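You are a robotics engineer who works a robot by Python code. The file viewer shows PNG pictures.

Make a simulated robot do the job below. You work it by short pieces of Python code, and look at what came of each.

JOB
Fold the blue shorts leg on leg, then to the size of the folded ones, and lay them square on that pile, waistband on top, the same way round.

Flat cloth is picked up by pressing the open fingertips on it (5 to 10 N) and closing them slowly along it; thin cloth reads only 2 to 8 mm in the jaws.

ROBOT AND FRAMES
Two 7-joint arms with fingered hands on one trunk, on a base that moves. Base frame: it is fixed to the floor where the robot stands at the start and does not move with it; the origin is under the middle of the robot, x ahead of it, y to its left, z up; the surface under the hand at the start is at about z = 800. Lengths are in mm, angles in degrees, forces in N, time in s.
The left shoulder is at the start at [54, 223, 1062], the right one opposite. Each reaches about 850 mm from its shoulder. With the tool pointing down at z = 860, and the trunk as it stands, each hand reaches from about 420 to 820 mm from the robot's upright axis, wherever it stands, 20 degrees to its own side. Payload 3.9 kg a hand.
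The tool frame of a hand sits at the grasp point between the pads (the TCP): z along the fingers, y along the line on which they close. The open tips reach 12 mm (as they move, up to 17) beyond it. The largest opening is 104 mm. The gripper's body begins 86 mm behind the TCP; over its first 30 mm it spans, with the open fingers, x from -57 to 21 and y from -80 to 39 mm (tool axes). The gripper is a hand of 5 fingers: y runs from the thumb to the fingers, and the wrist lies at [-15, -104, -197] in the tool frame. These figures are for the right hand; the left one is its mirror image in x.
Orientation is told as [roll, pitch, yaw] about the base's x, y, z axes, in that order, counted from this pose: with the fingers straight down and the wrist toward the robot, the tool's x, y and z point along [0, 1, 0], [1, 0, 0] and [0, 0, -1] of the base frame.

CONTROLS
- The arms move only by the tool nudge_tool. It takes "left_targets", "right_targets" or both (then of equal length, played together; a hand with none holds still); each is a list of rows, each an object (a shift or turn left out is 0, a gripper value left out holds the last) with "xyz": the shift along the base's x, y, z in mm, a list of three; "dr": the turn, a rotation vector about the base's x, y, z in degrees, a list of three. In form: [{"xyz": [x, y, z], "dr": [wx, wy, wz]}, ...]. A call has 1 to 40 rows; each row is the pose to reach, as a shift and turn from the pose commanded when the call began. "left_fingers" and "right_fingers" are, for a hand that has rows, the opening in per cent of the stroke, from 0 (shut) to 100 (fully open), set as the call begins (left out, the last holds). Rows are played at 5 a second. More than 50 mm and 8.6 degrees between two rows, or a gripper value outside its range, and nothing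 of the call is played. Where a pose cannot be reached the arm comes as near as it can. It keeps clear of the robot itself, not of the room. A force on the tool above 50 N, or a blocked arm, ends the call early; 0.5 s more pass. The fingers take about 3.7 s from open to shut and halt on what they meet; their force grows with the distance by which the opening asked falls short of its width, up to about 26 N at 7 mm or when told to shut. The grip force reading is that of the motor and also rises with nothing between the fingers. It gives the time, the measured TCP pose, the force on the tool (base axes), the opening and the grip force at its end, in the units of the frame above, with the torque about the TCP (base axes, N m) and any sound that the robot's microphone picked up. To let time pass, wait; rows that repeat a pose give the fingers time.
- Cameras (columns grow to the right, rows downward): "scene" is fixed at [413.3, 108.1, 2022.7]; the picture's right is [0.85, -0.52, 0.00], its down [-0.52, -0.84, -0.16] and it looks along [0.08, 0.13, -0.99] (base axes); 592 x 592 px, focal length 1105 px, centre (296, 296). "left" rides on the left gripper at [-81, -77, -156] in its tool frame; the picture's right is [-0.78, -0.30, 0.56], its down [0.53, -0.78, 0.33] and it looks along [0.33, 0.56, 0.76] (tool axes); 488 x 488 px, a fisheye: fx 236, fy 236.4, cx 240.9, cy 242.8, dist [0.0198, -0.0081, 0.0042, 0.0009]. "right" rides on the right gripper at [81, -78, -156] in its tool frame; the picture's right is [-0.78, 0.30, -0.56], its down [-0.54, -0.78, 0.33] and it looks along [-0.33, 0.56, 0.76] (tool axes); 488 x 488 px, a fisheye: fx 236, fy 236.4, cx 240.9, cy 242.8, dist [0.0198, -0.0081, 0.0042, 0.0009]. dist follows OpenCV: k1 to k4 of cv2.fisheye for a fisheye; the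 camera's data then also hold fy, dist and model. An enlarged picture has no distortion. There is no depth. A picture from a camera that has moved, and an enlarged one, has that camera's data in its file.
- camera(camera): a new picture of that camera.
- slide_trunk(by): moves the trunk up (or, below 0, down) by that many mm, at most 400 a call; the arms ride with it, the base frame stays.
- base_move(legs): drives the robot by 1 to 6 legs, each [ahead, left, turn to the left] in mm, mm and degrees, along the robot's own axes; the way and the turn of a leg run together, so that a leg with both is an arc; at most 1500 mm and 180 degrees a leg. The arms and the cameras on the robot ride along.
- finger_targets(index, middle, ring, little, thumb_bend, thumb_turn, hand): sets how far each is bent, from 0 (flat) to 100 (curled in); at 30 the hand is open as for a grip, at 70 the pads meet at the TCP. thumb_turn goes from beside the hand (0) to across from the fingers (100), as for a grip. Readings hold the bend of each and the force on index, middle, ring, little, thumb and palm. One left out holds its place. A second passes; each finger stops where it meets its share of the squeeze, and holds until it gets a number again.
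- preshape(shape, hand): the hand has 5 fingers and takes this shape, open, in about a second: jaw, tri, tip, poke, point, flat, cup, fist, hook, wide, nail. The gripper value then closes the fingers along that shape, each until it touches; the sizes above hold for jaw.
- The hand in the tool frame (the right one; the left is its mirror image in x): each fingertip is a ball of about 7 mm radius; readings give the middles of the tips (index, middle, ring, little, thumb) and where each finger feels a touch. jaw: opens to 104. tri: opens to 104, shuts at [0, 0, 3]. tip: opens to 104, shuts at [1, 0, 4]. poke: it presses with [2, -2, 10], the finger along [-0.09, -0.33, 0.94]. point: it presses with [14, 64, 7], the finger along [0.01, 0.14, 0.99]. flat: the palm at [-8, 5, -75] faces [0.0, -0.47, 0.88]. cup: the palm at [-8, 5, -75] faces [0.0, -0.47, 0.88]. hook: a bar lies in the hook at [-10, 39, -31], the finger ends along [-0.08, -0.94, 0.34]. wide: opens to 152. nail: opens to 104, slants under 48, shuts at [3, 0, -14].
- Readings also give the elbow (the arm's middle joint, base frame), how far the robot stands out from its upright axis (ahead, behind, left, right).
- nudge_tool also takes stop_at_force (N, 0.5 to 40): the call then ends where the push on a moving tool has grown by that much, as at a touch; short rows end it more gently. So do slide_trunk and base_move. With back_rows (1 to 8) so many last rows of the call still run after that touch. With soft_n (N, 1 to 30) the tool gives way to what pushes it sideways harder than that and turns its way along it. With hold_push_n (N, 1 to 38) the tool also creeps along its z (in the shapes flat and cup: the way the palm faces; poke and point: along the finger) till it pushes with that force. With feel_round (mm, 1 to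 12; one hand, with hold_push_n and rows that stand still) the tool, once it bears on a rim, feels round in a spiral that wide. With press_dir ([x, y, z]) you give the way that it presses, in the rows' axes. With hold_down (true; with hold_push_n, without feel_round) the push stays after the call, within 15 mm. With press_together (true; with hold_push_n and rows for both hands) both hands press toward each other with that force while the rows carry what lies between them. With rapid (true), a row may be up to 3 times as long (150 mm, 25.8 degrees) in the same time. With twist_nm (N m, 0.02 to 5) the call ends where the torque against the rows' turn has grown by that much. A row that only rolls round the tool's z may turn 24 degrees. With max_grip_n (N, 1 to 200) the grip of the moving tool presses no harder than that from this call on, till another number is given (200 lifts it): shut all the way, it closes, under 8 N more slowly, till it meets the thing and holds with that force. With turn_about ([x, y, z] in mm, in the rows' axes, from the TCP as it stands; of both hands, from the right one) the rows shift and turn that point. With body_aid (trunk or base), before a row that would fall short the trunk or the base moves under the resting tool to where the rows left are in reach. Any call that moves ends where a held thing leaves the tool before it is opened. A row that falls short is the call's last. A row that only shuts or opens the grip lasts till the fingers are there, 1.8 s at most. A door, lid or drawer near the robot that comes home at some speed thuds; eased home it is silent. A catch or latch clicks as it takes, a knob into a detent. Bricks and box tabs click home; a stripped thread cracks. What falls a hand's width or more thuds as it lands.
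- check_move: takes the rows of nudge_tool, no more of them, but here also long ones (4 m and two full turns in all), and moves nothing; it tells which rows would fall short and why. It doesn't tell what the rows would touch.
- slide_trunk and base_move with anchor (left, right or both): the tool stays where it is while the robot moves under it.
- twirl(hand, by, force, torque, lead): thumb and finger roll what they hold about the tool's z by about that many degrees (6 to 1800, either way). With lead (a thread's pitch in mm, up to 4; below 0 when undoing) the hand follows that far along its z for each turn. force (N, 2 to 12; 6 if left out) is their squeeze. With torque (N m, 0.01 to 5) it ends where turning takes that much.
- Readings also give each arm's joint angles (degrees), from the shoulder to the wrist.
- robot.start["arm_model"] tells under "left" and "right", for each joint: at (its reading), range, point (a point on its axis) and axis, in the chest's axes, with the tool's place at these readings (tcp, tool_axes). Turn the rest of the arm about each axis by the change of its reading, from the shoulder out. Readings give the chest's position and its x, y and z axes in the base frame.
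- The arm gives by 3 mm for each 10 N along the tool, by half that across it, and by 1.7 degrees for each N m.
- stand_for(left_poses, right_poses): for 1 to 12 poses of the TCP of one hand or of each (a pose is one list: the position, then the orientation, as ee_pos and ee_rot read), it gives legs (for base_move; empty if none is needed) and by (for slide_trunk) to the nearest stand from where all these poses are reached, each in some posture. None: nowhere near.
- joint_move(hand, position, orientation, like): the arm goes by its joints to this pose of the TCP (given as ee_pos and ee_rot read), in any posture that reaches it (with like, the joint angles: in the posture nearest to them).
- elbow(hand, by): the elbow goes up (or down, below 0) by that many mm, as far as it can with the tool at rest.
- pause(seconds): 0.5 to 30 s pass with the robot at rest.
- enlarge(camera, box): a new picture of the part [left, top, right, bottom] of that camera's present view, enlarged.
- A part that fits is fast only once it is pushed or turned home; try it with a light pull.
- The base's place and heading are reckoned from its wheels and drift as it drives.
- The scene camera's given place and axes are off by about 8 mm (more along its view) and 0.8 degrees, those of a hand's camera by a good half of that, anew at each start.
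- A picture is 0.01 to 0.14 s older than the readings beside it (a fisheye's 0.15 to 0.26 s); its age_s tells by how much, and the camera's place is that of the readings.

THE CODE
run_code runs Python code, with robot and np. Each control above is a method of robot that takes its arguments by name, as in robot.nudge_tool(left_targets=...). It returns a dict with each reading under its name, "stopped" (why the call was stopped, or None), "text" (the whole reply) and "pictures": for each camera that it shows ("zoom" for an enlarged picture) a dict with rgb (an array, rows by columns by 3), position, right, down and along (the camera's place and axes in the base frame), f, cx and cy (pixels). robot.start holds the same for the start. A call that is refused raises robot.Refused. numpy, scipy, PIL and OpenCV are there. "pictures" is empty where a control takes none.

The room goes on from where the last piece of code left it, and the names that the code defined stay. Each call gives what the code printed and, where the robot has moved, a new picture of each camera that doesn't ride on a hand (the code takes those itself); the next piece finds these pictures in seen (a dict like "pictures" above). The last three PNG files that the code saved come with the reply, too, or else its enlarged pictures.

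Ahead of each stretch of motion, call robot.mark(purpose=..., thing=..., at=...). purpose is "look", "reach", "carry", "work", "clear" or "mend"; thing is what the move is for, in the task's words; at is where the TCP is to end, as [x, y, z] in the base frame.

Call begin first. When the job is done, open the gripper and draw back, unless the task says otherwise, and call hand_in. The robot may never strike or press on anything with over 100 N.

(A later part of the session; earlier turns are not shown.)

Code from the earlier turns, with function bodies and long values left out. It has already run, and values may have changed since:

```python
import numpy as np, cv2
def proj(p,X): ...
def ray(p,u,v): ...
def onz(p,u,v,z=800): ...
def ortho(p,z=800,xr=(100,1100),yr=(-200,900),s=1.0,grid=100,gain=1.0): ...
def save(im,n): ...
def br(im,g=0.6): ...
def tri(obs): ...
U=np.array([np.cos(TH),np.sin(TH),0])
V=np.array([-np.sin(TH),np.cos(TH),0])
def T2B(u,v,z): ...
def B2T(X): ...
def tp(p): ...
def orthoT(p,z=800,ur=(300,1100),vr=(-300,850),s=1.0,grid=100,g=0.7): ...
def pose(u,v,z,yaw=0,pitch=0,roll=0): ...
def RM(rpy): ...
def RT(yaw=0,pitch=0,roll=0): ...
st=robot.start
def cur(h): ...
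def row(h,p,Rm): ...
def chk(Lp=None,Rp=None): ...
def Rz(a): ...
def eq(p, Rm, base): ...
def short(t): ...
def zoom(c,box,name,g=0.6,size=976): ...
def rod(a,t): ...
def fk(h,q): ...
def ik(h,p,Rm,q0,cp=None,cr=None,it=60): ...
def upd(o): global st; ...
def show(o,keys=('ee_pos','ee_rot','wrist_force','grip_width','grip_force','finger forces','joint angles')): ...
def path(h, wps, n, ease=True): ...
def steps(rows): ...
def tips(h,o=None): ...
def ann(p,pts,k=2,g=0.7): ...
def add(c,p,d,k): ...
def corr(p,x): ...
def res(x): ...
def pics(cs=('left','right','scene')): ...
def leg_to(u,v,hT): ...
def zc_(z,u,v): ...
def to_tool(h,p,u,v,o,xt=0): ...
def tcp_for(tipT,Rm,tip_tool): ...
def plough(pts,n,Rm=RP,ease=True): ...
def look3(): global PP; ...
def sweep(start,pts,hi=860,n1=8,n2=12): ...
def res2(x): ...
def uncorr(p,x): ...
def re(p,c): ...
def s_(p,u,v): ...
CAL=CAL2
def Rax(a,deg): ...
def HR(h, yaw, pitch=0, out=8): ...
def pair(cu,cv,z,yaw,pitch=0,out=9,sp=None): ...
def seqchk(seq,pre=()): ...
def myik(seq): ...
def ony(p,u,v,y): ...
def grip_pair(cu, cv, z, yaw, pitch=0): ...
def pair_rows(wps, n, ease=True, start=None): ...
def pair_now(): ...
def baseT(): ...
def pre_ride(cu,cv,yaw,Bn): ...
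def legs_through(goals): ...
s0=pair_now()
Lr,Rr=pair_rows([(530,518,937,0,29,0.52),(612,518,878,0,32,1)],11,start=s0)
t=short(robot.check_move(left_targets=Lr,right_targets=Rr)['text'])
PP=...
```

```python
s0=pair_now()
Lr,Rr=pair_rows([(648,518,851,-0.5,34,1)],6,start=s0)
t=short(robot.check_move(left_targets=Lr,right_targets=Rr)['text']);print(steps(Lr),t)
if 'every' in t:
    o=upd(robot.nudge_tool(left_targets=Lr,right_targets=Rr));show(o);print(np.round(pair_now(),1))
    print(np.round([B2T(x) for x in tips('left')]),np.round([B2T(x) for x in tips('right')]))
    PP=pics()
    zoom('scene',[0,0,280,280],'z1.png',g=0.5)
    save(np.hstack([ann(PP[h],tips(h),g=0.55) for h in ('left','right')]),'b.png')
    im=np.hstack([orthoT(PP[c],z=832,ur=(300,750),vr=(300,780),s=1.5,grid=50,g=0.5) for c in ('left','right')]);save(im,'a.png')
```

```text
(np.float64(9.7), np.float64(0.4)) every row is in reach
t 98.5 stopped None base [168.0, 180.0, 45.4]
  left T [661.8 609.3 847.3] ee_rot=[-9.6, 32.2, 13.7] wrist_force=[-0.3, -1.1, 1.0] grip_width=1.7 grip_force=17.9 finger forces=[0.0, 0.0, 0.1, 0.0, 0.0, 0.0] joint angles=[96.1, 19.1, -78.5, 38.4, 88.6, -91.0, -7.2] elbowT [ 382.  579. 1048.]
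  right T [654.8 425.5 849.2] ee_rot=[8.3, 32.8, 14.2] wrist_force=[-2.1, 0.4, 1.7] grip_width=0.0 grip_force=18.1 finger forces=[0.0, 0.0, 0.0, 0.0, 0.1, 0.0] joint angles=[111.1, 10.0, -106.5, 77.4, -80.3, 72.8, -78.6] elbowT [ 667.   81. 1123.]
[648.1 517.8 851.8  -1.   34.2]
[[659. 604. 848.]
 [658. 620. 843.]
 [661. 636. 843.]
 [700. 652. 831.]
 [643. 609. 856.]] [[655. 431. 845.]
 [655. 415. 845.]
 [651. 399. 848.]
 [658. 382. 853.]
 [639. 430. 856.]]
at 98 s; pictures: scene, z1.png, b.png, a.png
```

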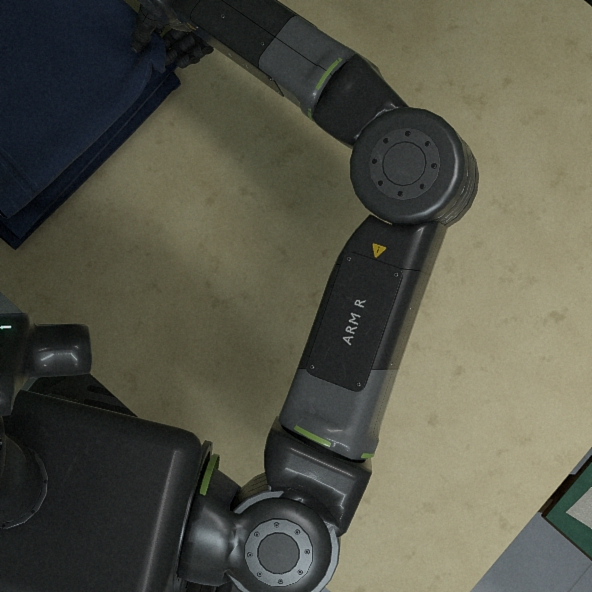

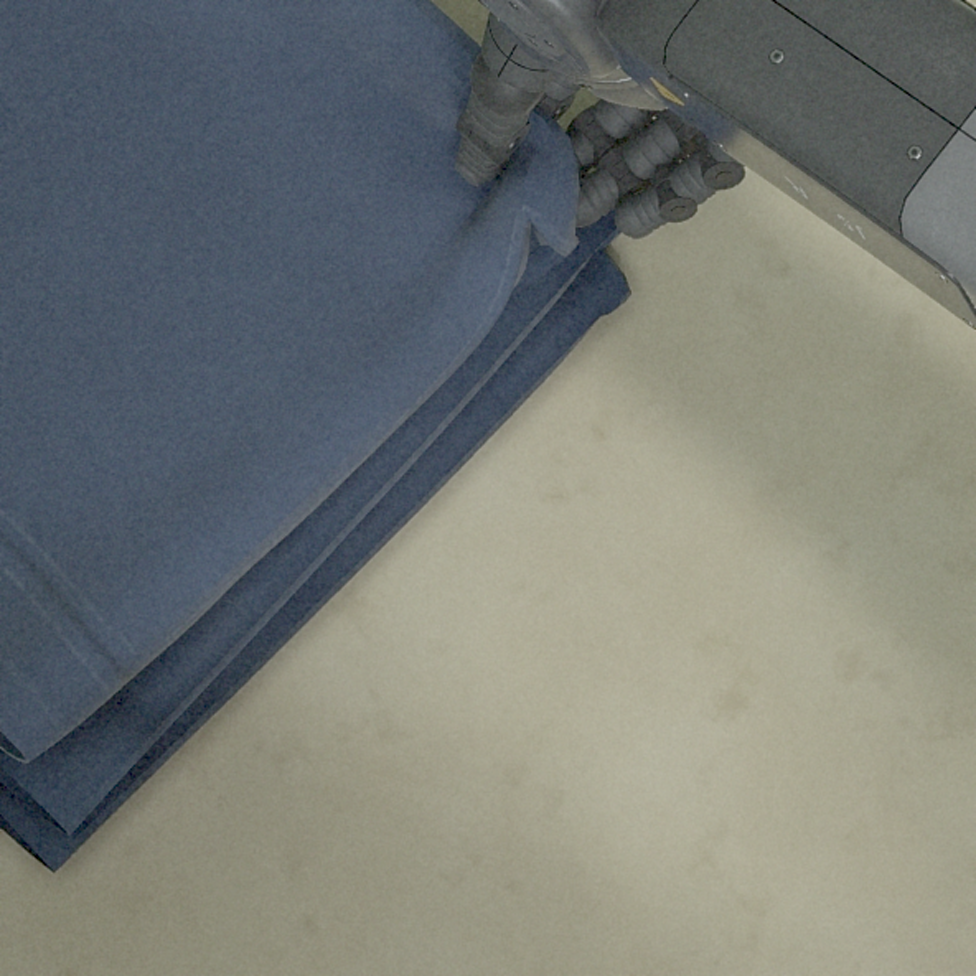

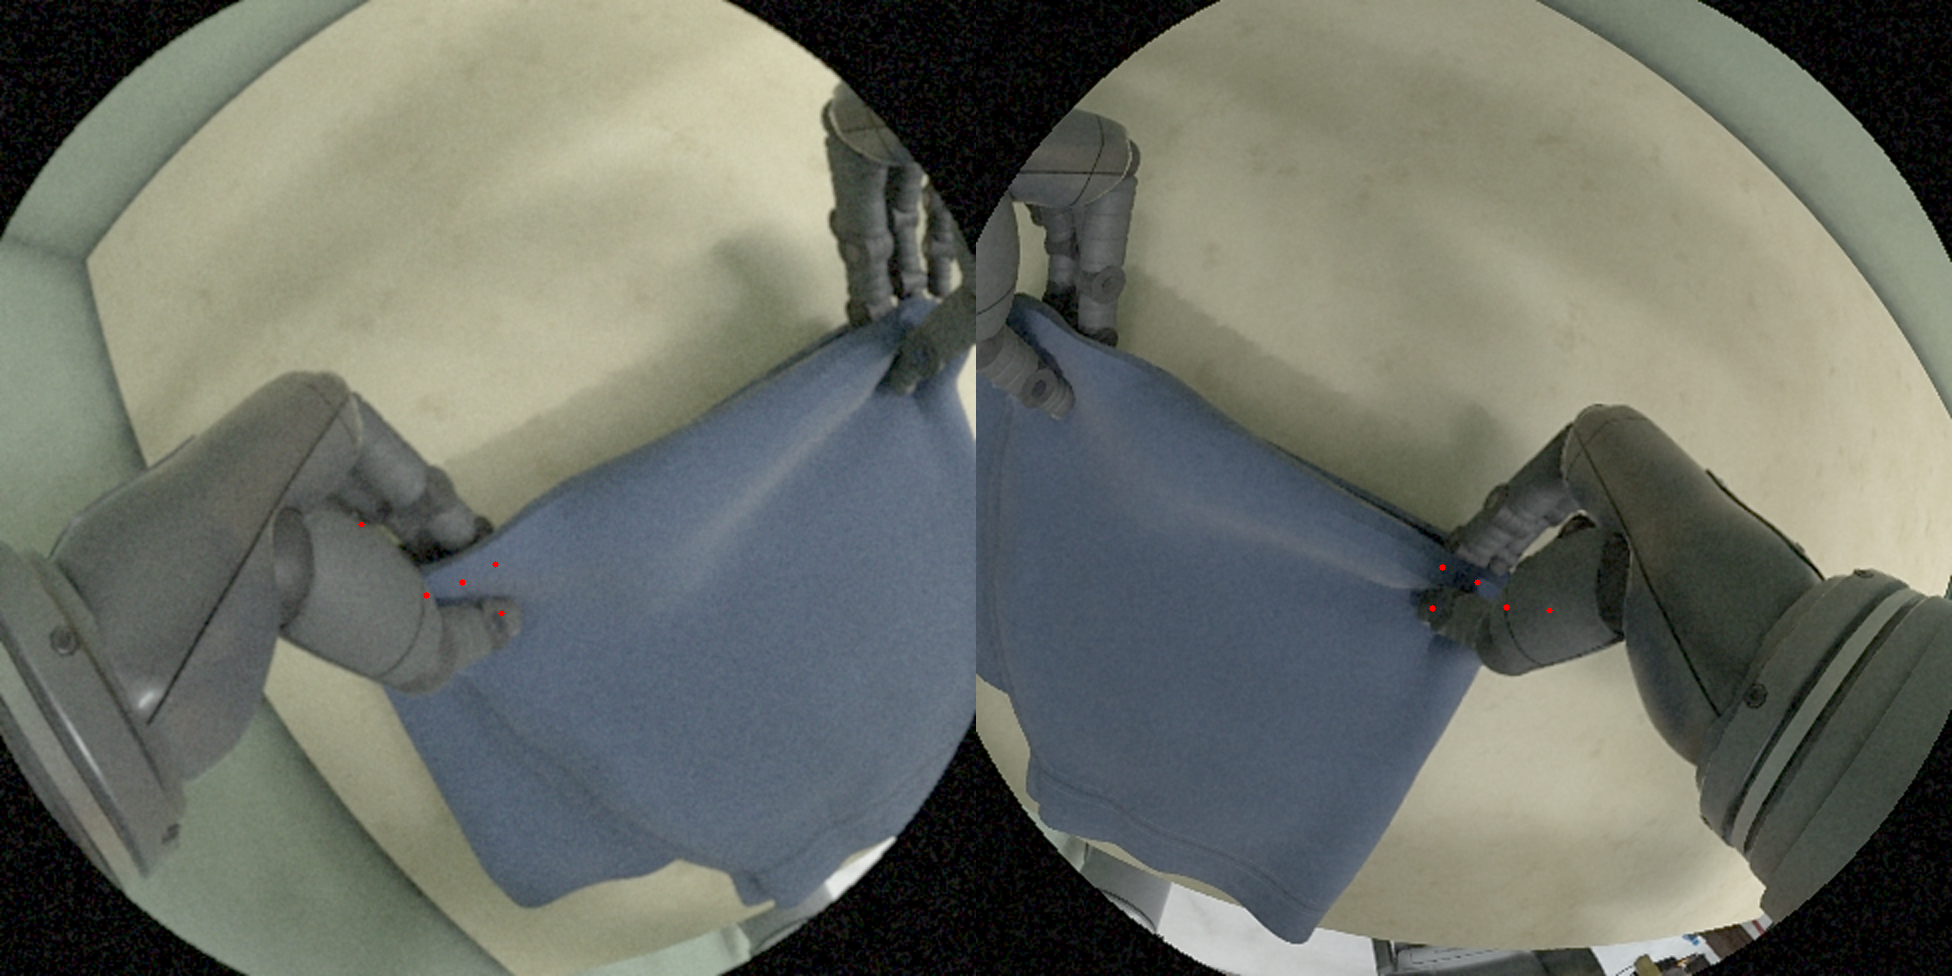

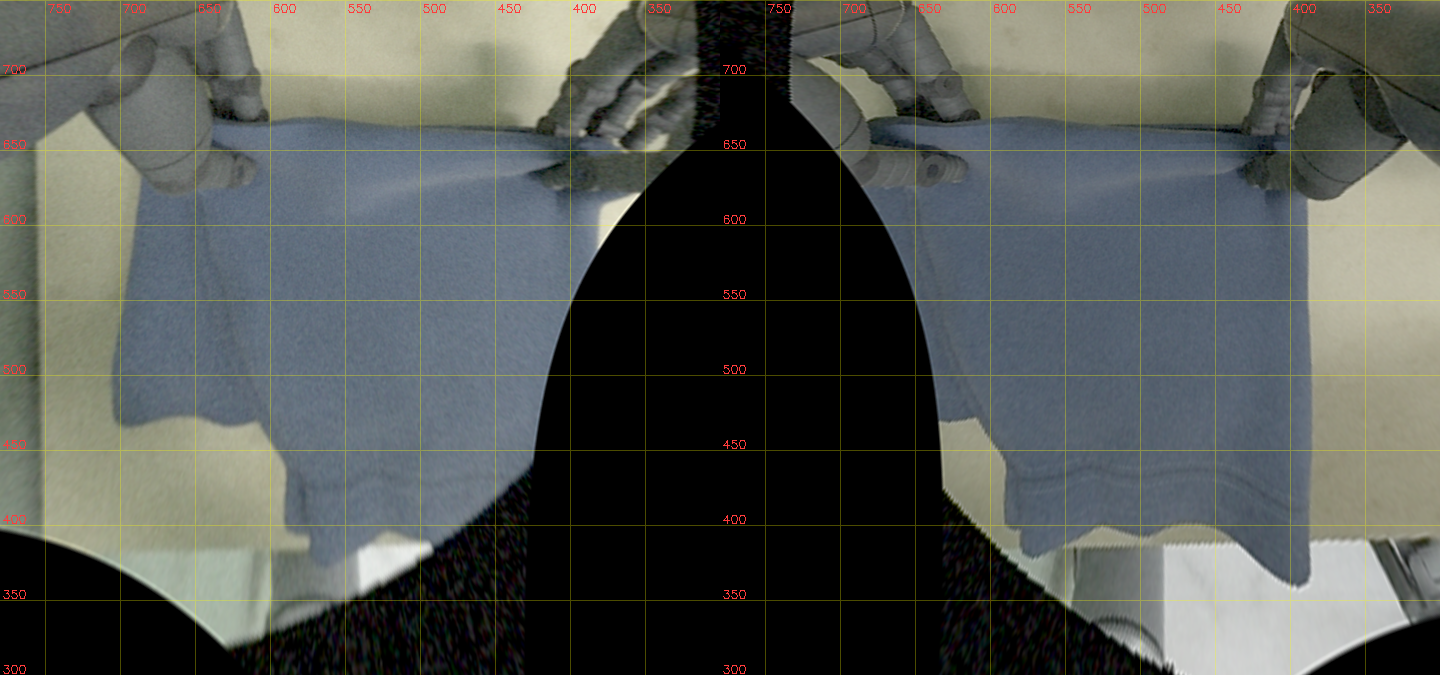

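```python
zs=corr(robot.enlarge(camera='scene',box=[0,0,280,280])['pictures']['zoom'],CAL['scene'])
def shift(p,d): q=dict(p);q['position']=p['position']+d;return q
OD=6*U-2*V
X,e=tri([s_(zs,25,762),(shift(PP['right'],OD),327/2,942/2)]);print('our waist centre corner',np.round(B2T(X)),e)
print('pile corner',np.round(B2T(onz(*s_(zs,70,833),821))))
for px in [(130,672),(330,497),(500,320)]: print(px,[np.round(B2T(onz(*s_(zs,*px),z))[:2]) for z in (835,850)])
for px in [(200,697),(400,478),(575,270)]: print('pile',px,np.round(B2T(onz(*s_(zs,*px),821))[:2]))
zoom('right',[0,300,250,488],'z1.png',g=0.5);zoom('left',[230,300,488,488],'z2.png',g=0.5)
```

```text
our waist centre corner [406. 396. 854.] [array([-1. , -0.3]), array([ 0.4, -0.1])]
pile corner [398. 380. 821.]
(130, 672) [array([449., 398.]), array([449., 393.])]
(330, 497) [array([533., 390.]), array([532., 385.])]
(500, 320) [array([612., 390.]), array([610., 385.])]
pile (200, 697) [458. 380.]
pile (400, 478) [554. 383.]
pile (575, 270) [643. 388.]
at 98 s; pictures: z1.png, z2.png
```

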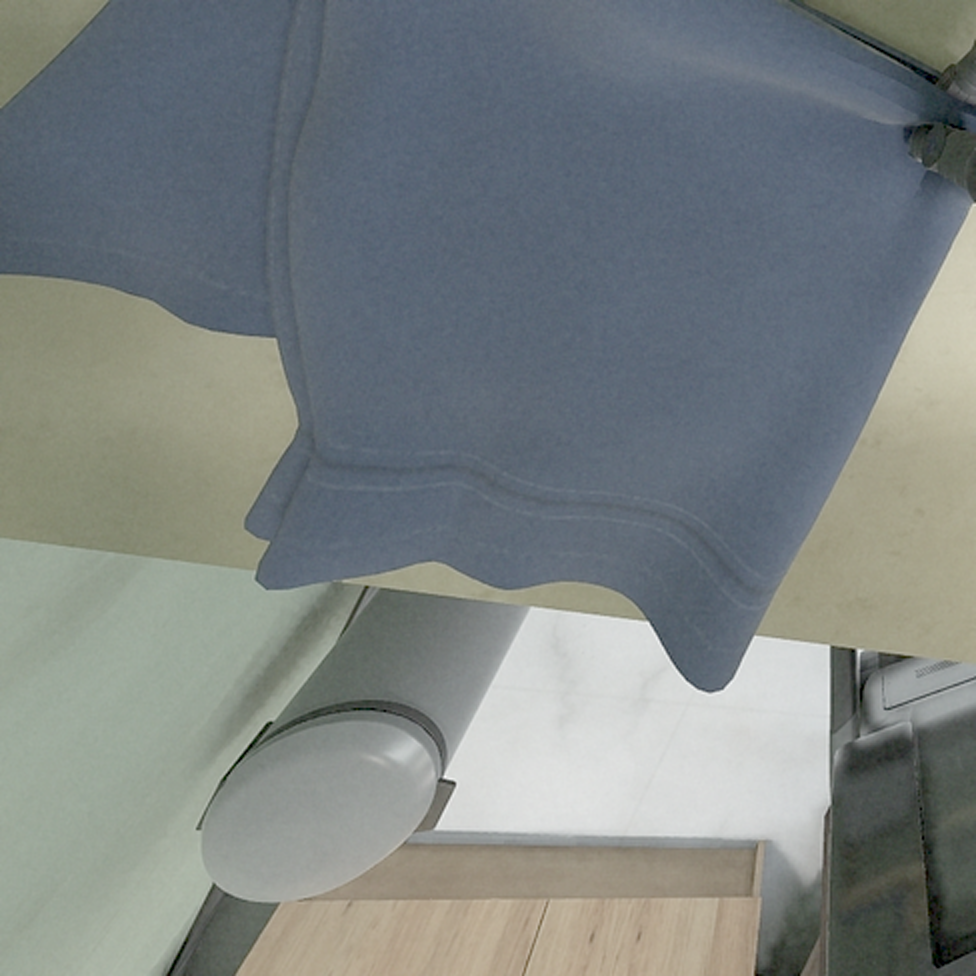

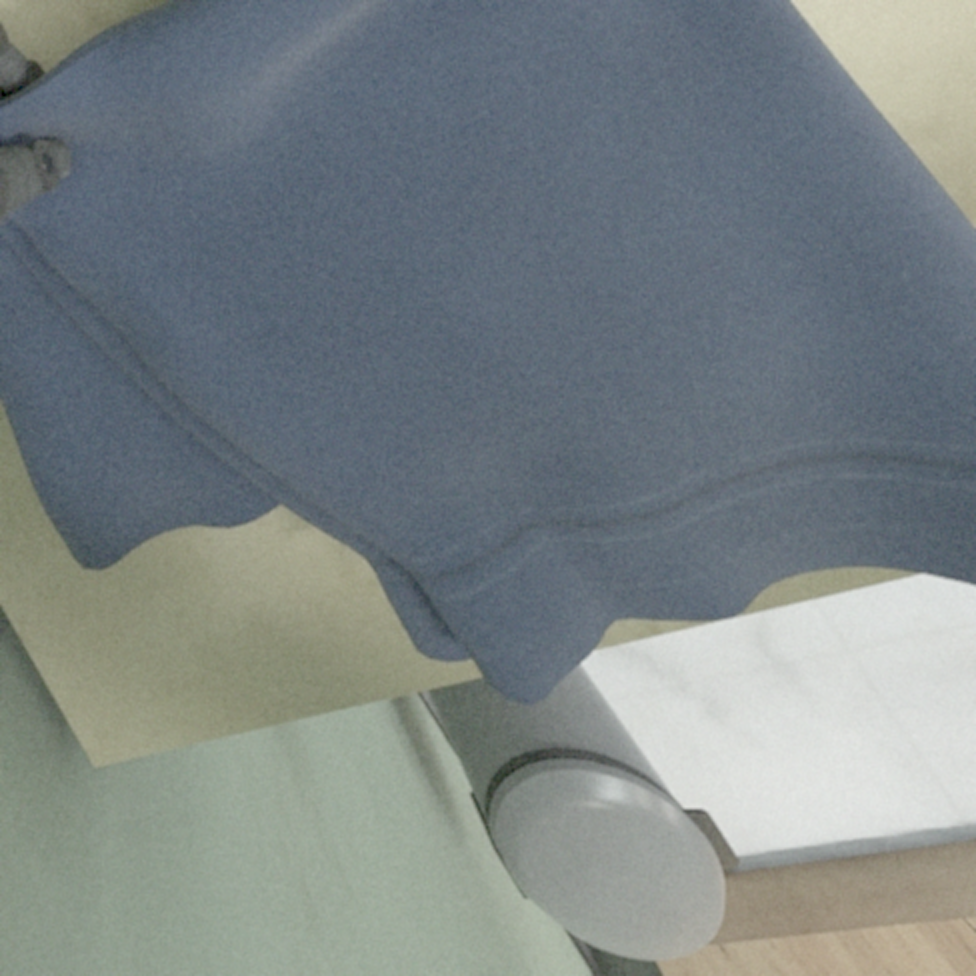

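```python
s0=pair_now()
Lr,Rr=pair_rows([(651,518,857,-1,33,0.25),(657,518,863,-1,30,0.5),(664,518,895,-1,22,0.72),(640,518,975,-1,8,1)],15,start=s0,ease=False)
t=short(robot.check_move(left_targets=Lr,right_targets=Rr)['text']);print(steps(Lr),t)
if 'every' in t:
    robot.mark(purpose='clear',thing='folded blue shorts on the pile',at=[float(a) for a in grip_pair(640,518,975,-1,8)[1][0]])
    o=upd(robot.nudge_tool(left_targets=Lr,right_targets=Rr,left_fingers=45,right_fingers=45));show(o)
    PP=pics()
    zs=corr(zoom('scene',[0,0,280,280],'z1.png',g=0.5),CAL['scene'])
    save(np.hstack([ann(PP[h],tips(h),g=0.55) for h in ('left','right')]),'b.png')
    im=np.hstack([orthoT(shift(PP[c],OD),z=838,ur=(300,750),vr=(300,780),s=1.5,grid=50,g=0.5) for c in ('left','right')]);save(im,'a.png')
```

```text
(np.float64(25.9), np.float64(3.7)) every row is in reach
t 102.0 stopped None base [167.9, 179.9, 45.4]
  left T [654.2 609.8 975.8] ee_rot=[-9.1, 6.7, 13.9] wrist_force=[0.8, -0.1, 0.1] grip_width=47.0 grip_force=0.1 finger forces=[0.0, 0.0, 0.0, 0.0, 0.0, 0.1] joint angles=[101.1, 38.9, -70.2, 70.4, 91.9, -80.0, 3.6] elbowT [ 289.  643. 1077.]
  right T [646.3 425.8 975.3] ee_rot=[9.3, 6.6, 13.4] wrist_force=[0.0, 0.2, 0.1] grip_width=47.0 grip_force=0.1 finger forces=[0.1, 0.0, 0.0, 0.1, 0.0, 0.1] joint angles=[131.0, 5.1, -107.7, 88.5, -88.9, 81.5, -63.7] elbowT [ 620.   86. 1229.]
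at 102 s; pictures: scene, z1.png, b.png, a.png
```

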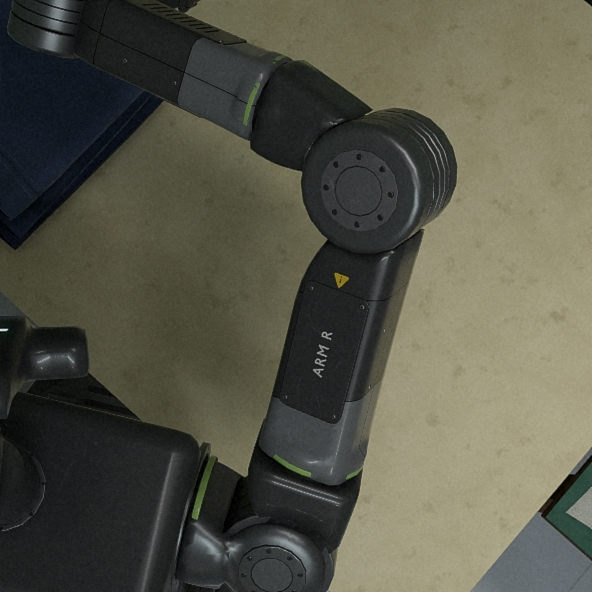

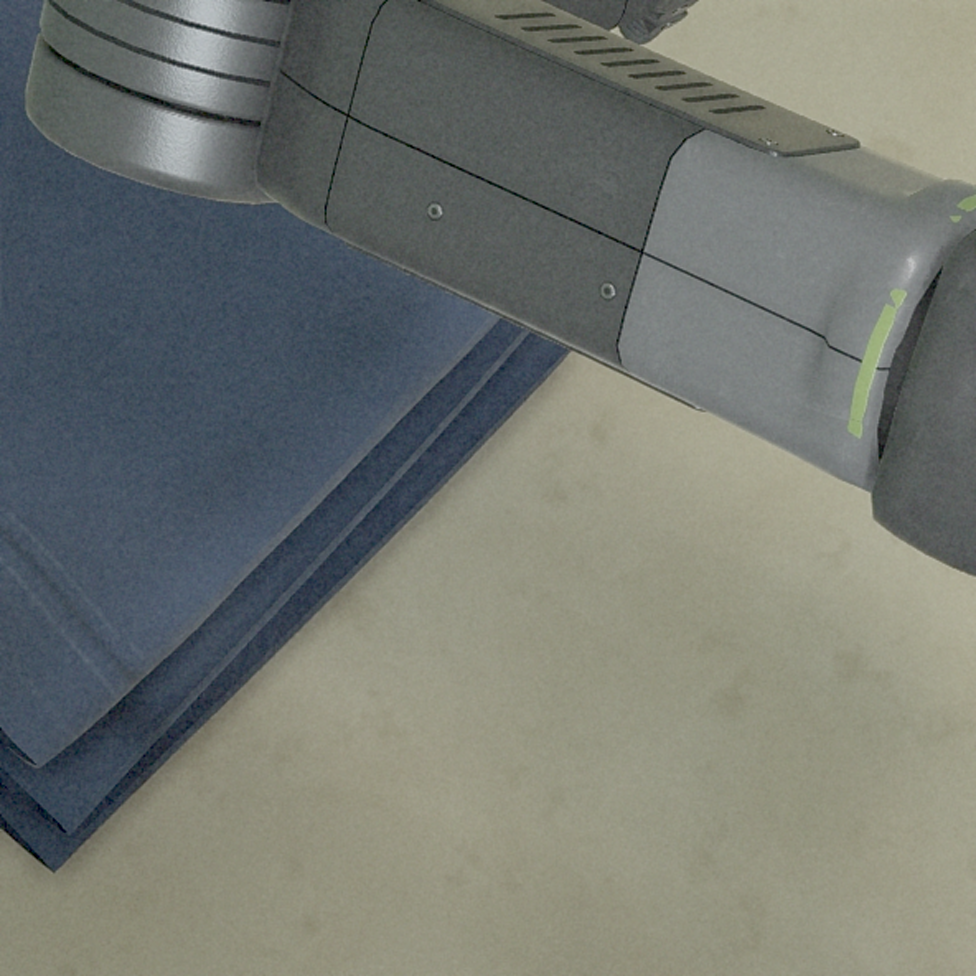

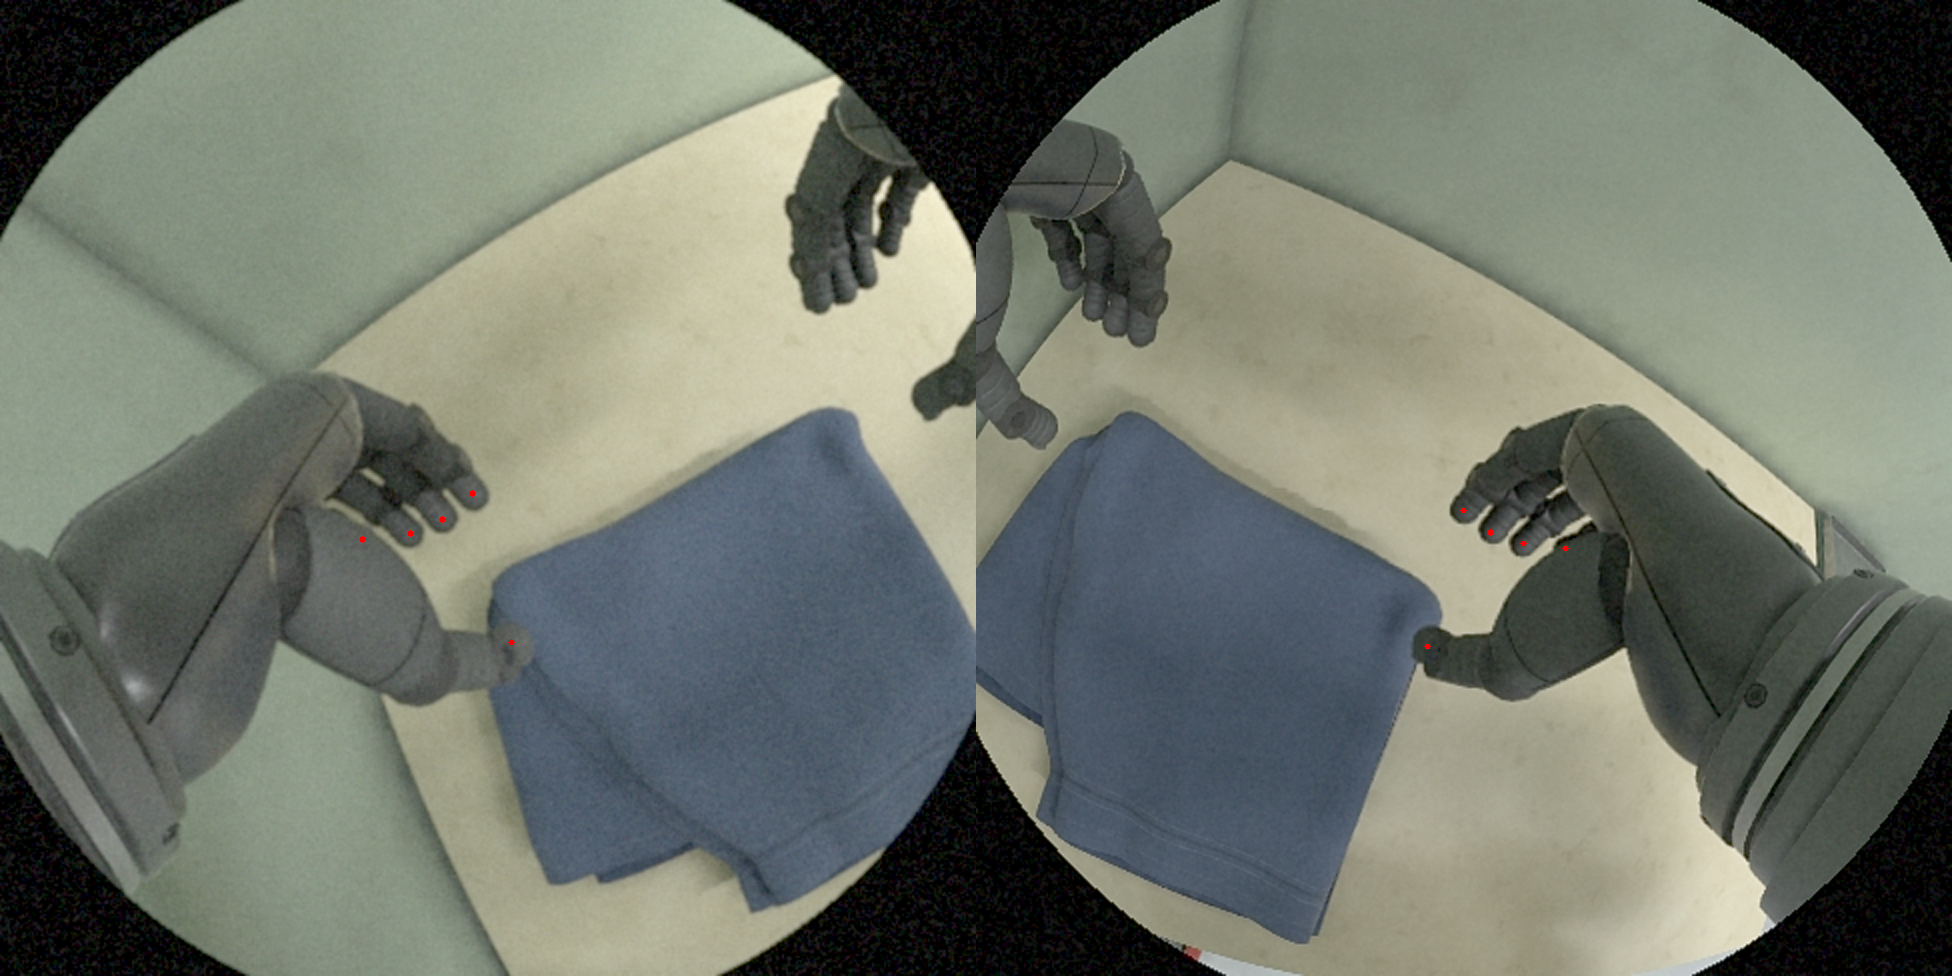

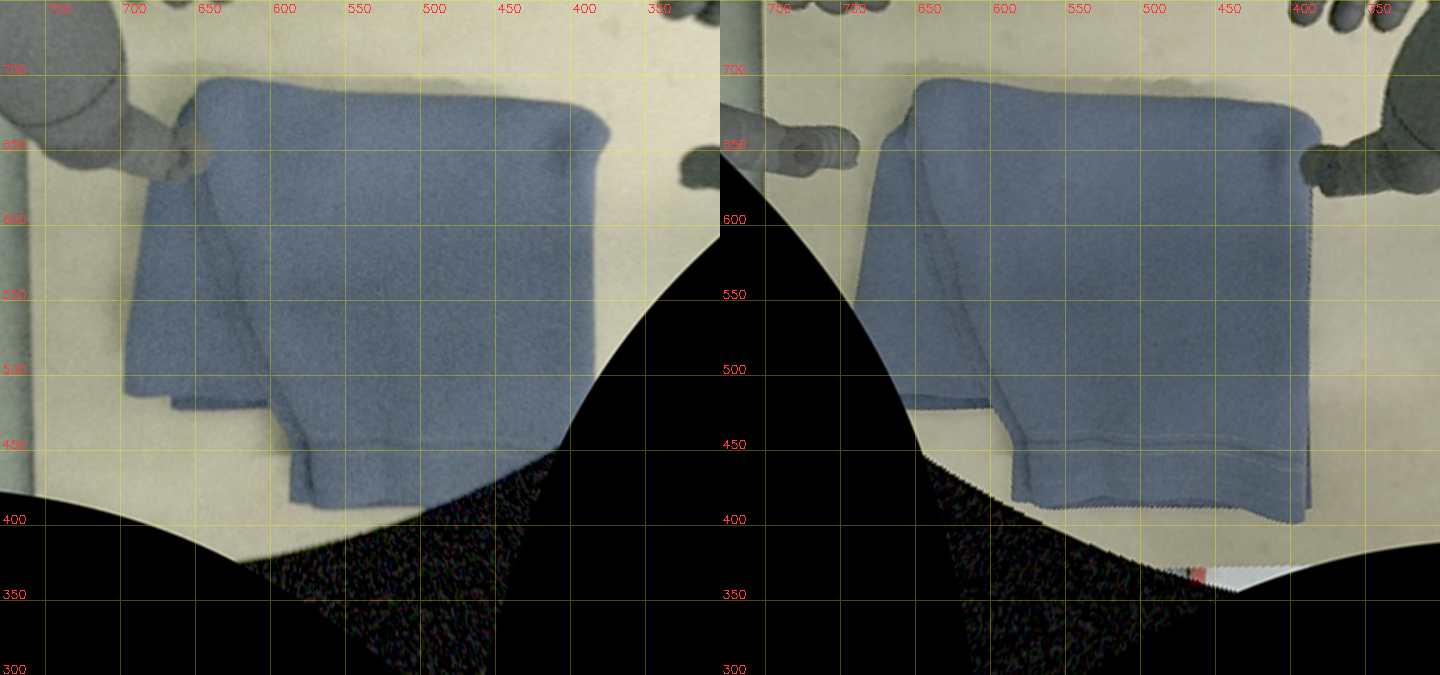

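```python
Lr=path('left',[(T2B(470,560,1010),RT(5,5))],10)
Rr=path('right',[(T2B(560,130,1000),RT(35,0))],10)
t=short(robot.check_move(left_targets=Lr,right_targets=Rr)['text']);print(steps(Lr),steps(Rr),t)
b=baseT();Q=Rz(-(b[2]+16));bb=T2B(b[0],b[1],0)
q,e,pts=ik('left',Q@(T2B(470,560,1010)-bb),Q@RT(5,5),np.array(st['left_joint angles']),it=100);el=B2T(Q.T@pts[3]+bb);print(np.round(el))
if 'every' in t and el[1]<685:
    robot.mark(purpose='clear',thing='pile of folded shorts',at=[float(a) for a in T2B(560,130,1000)])
    o=upd(robot.nudge_tool(left_targets=Lr,right_targets=Rr,left_fingers=100,right_fingers=100));show(o)
    PP=pics()
    zs=corr(zoom('scene',[0,0,280,280],'z1.png',g=0.5),CAL['scene'])
    save(np.hstack([ann(PP[h],tips(h),g=0.55) for h in ('left','right')]),'b.png')
```

```text
(np.float64(24.0), np.float64(1.4)) (np.float64(38.3), np.float64(4.9)) right hand would fall short: row 9, 10 (row 9: joint 4 at its end (1 is at the shoulder); short by 24.0 mm and 3.0 degrees; the last pose is in reach with the trunk moved by -50.0 mm; with body_aid the robot looks for a place from which the rows are in reach)
[ 130.  674. 1086.]
at 102 s; pictures: scene
```

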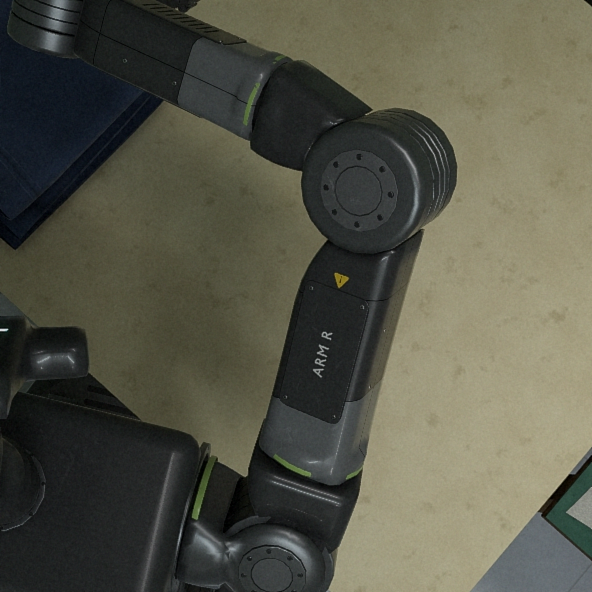

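```python
Rr=path('right',[(T2B(640,190,1010),RT(30,0))],10)
t=short(robot.check_move(left_targets=Lr,right_targets=Rr)['text']);print(steps(Lr),steps(Rr),t)
if 'every' in t:
    robot.mark(purpose='clear',thing='pile of folded shorts',at=[float(a) for a in T2B(640,190,1010)])
    o=upd(robot.nudge_tool(left_targets=Lr,right_targets=Rr,left_fingers=100,right_fingers=100));show(o)
    PP=pics()
    zs=corr(zoom('scene',[0,0,280,280],'z1.png',g=0.5),CAL['scene'])
    save(np.hstack([ann(PP[h],tips(h),g=0.55) for h in ('left','right')]),'b.png')
```

```text
(np.float64(24.0), np.float64(1.4)) (np.float64(29.6), np.float64(4.3)) every row is in reach
t 104.4 stopped None base [168.0, 180.0, 45.4]
  left T [ 470.3  559.8 1010.7] ee_rot=[0.0, 5.1, 21.0] wrist_force=[0.1, 0.0, 0.5] grip_width=95.4 grip_force=0.0 finger forces=[0.0, 0.0, 0.0, 0.1, 0.1, 0.1] joint angles=[104.4, 66.9, -65.0, 118.8, 91.4, -87.1, 28.7] elbowT [ 132.  673. 1084.]
  right T [ 640.   189.2 1010.7] ee_rot=[0.0, 0.0, 46.2] wrist_force=[0.3, -0.2, 0.1] grip_width=102.7 grip_force=0.0 finger forces=[0.0, 0.0, 0.0, 0.0, 0.0, 0.0] joint angles=[144.3, 50.0, -106.3, 132.7, -92.5, 78.7, -98.5] elbowT [ 628. -172. 1219.]
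at 105 s; pictures: scene, z1.png, b.png
```

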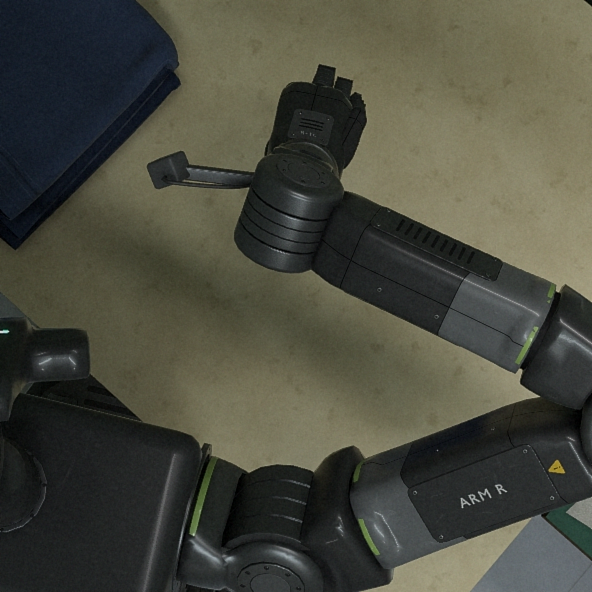

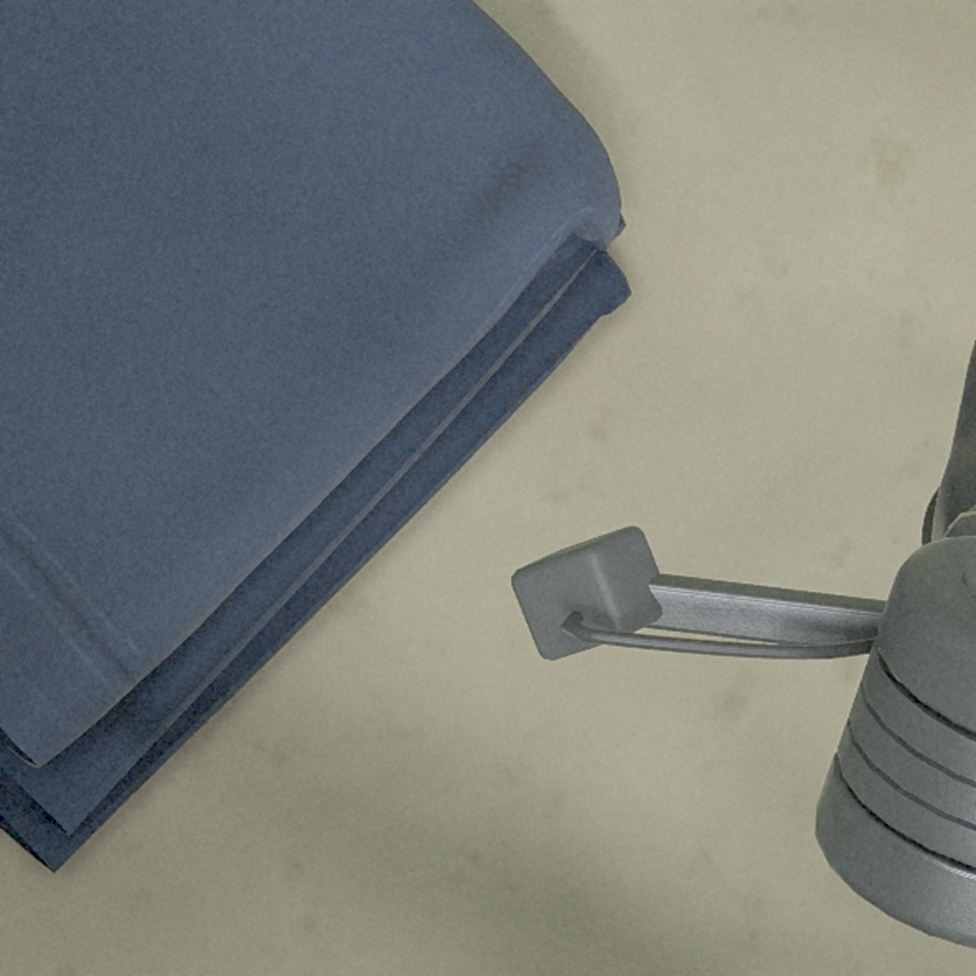

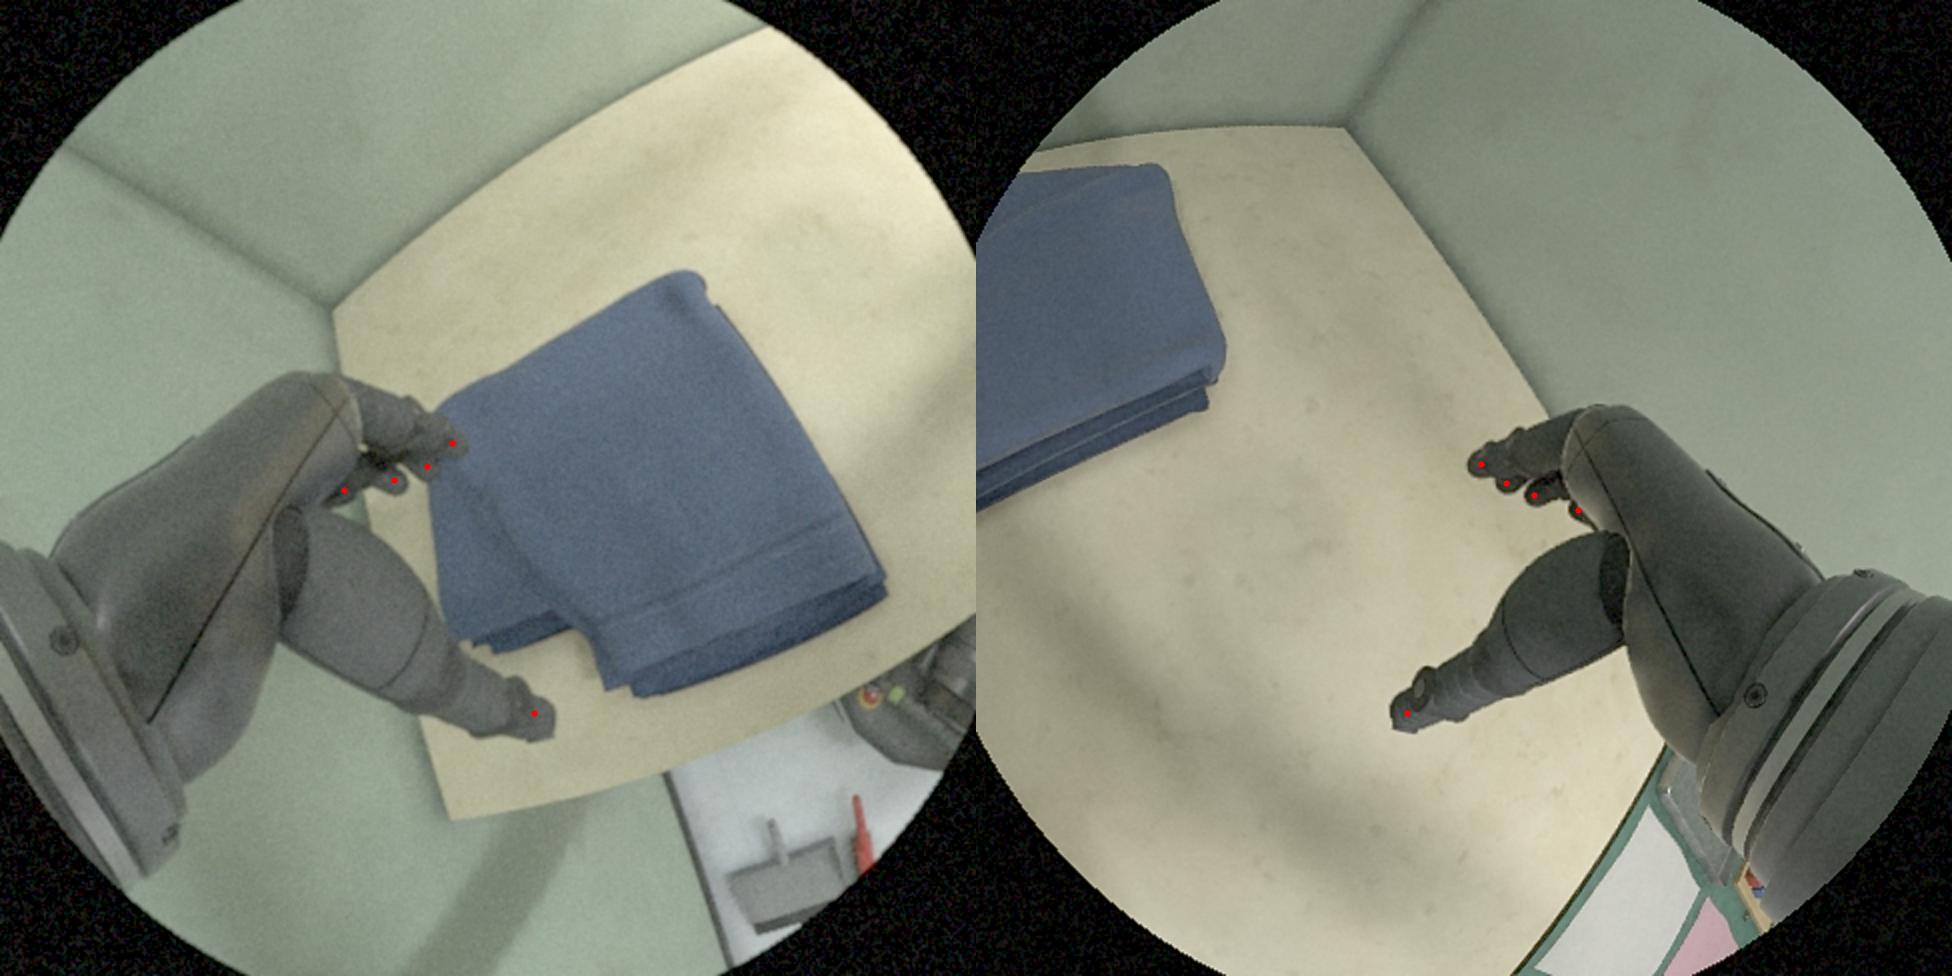

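```python
zl2=shift(corr(zoom('left',[200,115,460,375],'z1.png',g=0.5),CAL['left']),OD)
zoom('right',[0,60,150,270],'z2.png',g=0.5)
s=2.4;im=orthoT(zl2,z=836,ur=(330,730),vr=(330,760),s=s,grid=50,g=0.55)
out=[(398,379),(665,387),(672,420),(672,669),(486,693),(486,600),(445,574),(401,571)]
cv2.polylines(im,[np.array([[(760-v)*s,(730-u)*s] for u,v in out],np.int32)],True,(255,80,80),1)
save(im,'a.png')
```

```text
at 107 s; pictures: z1.png, z2.png, a.png
```

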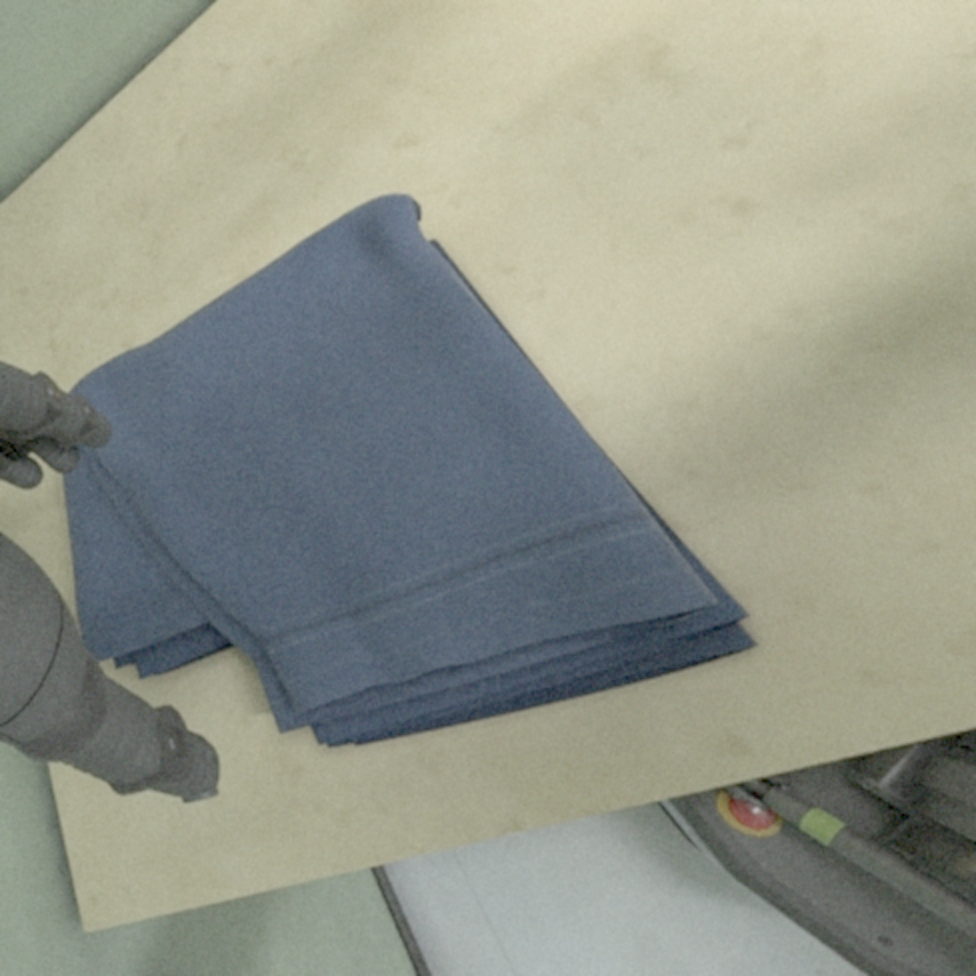

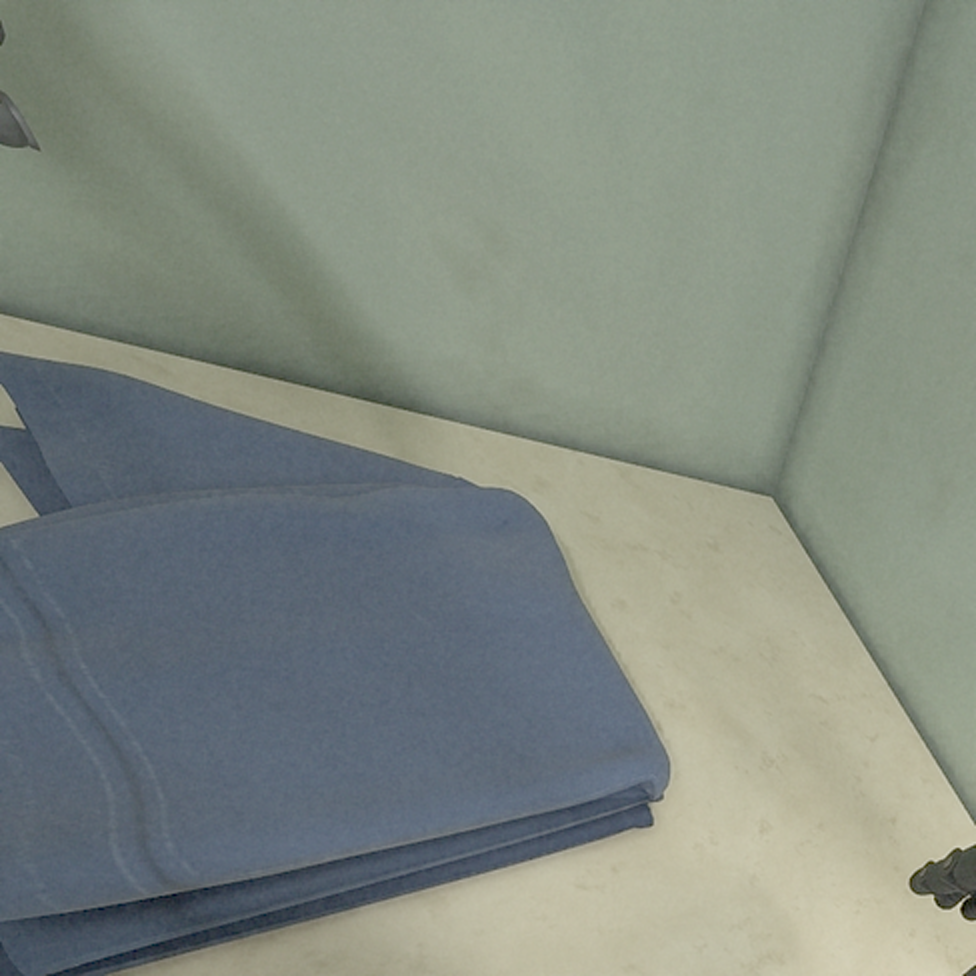

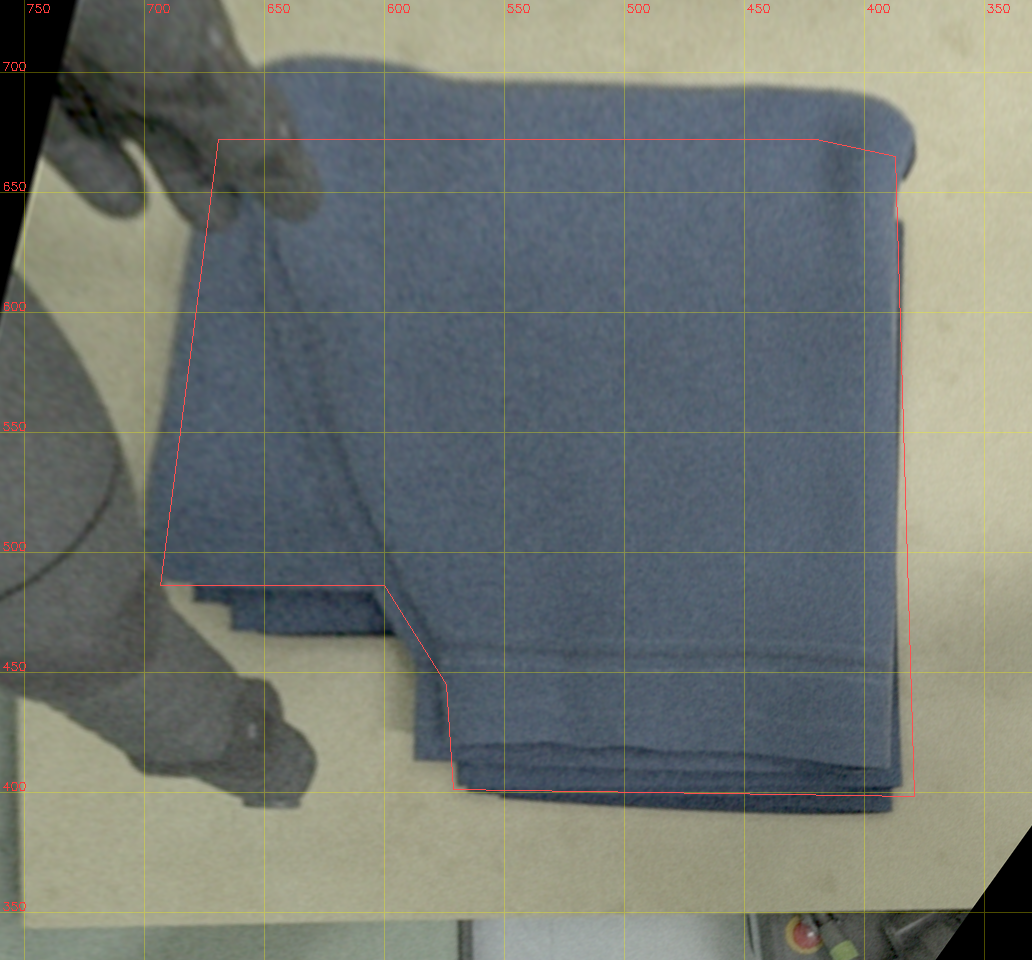

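Request:
hand_in()

```text
Handed in.
```

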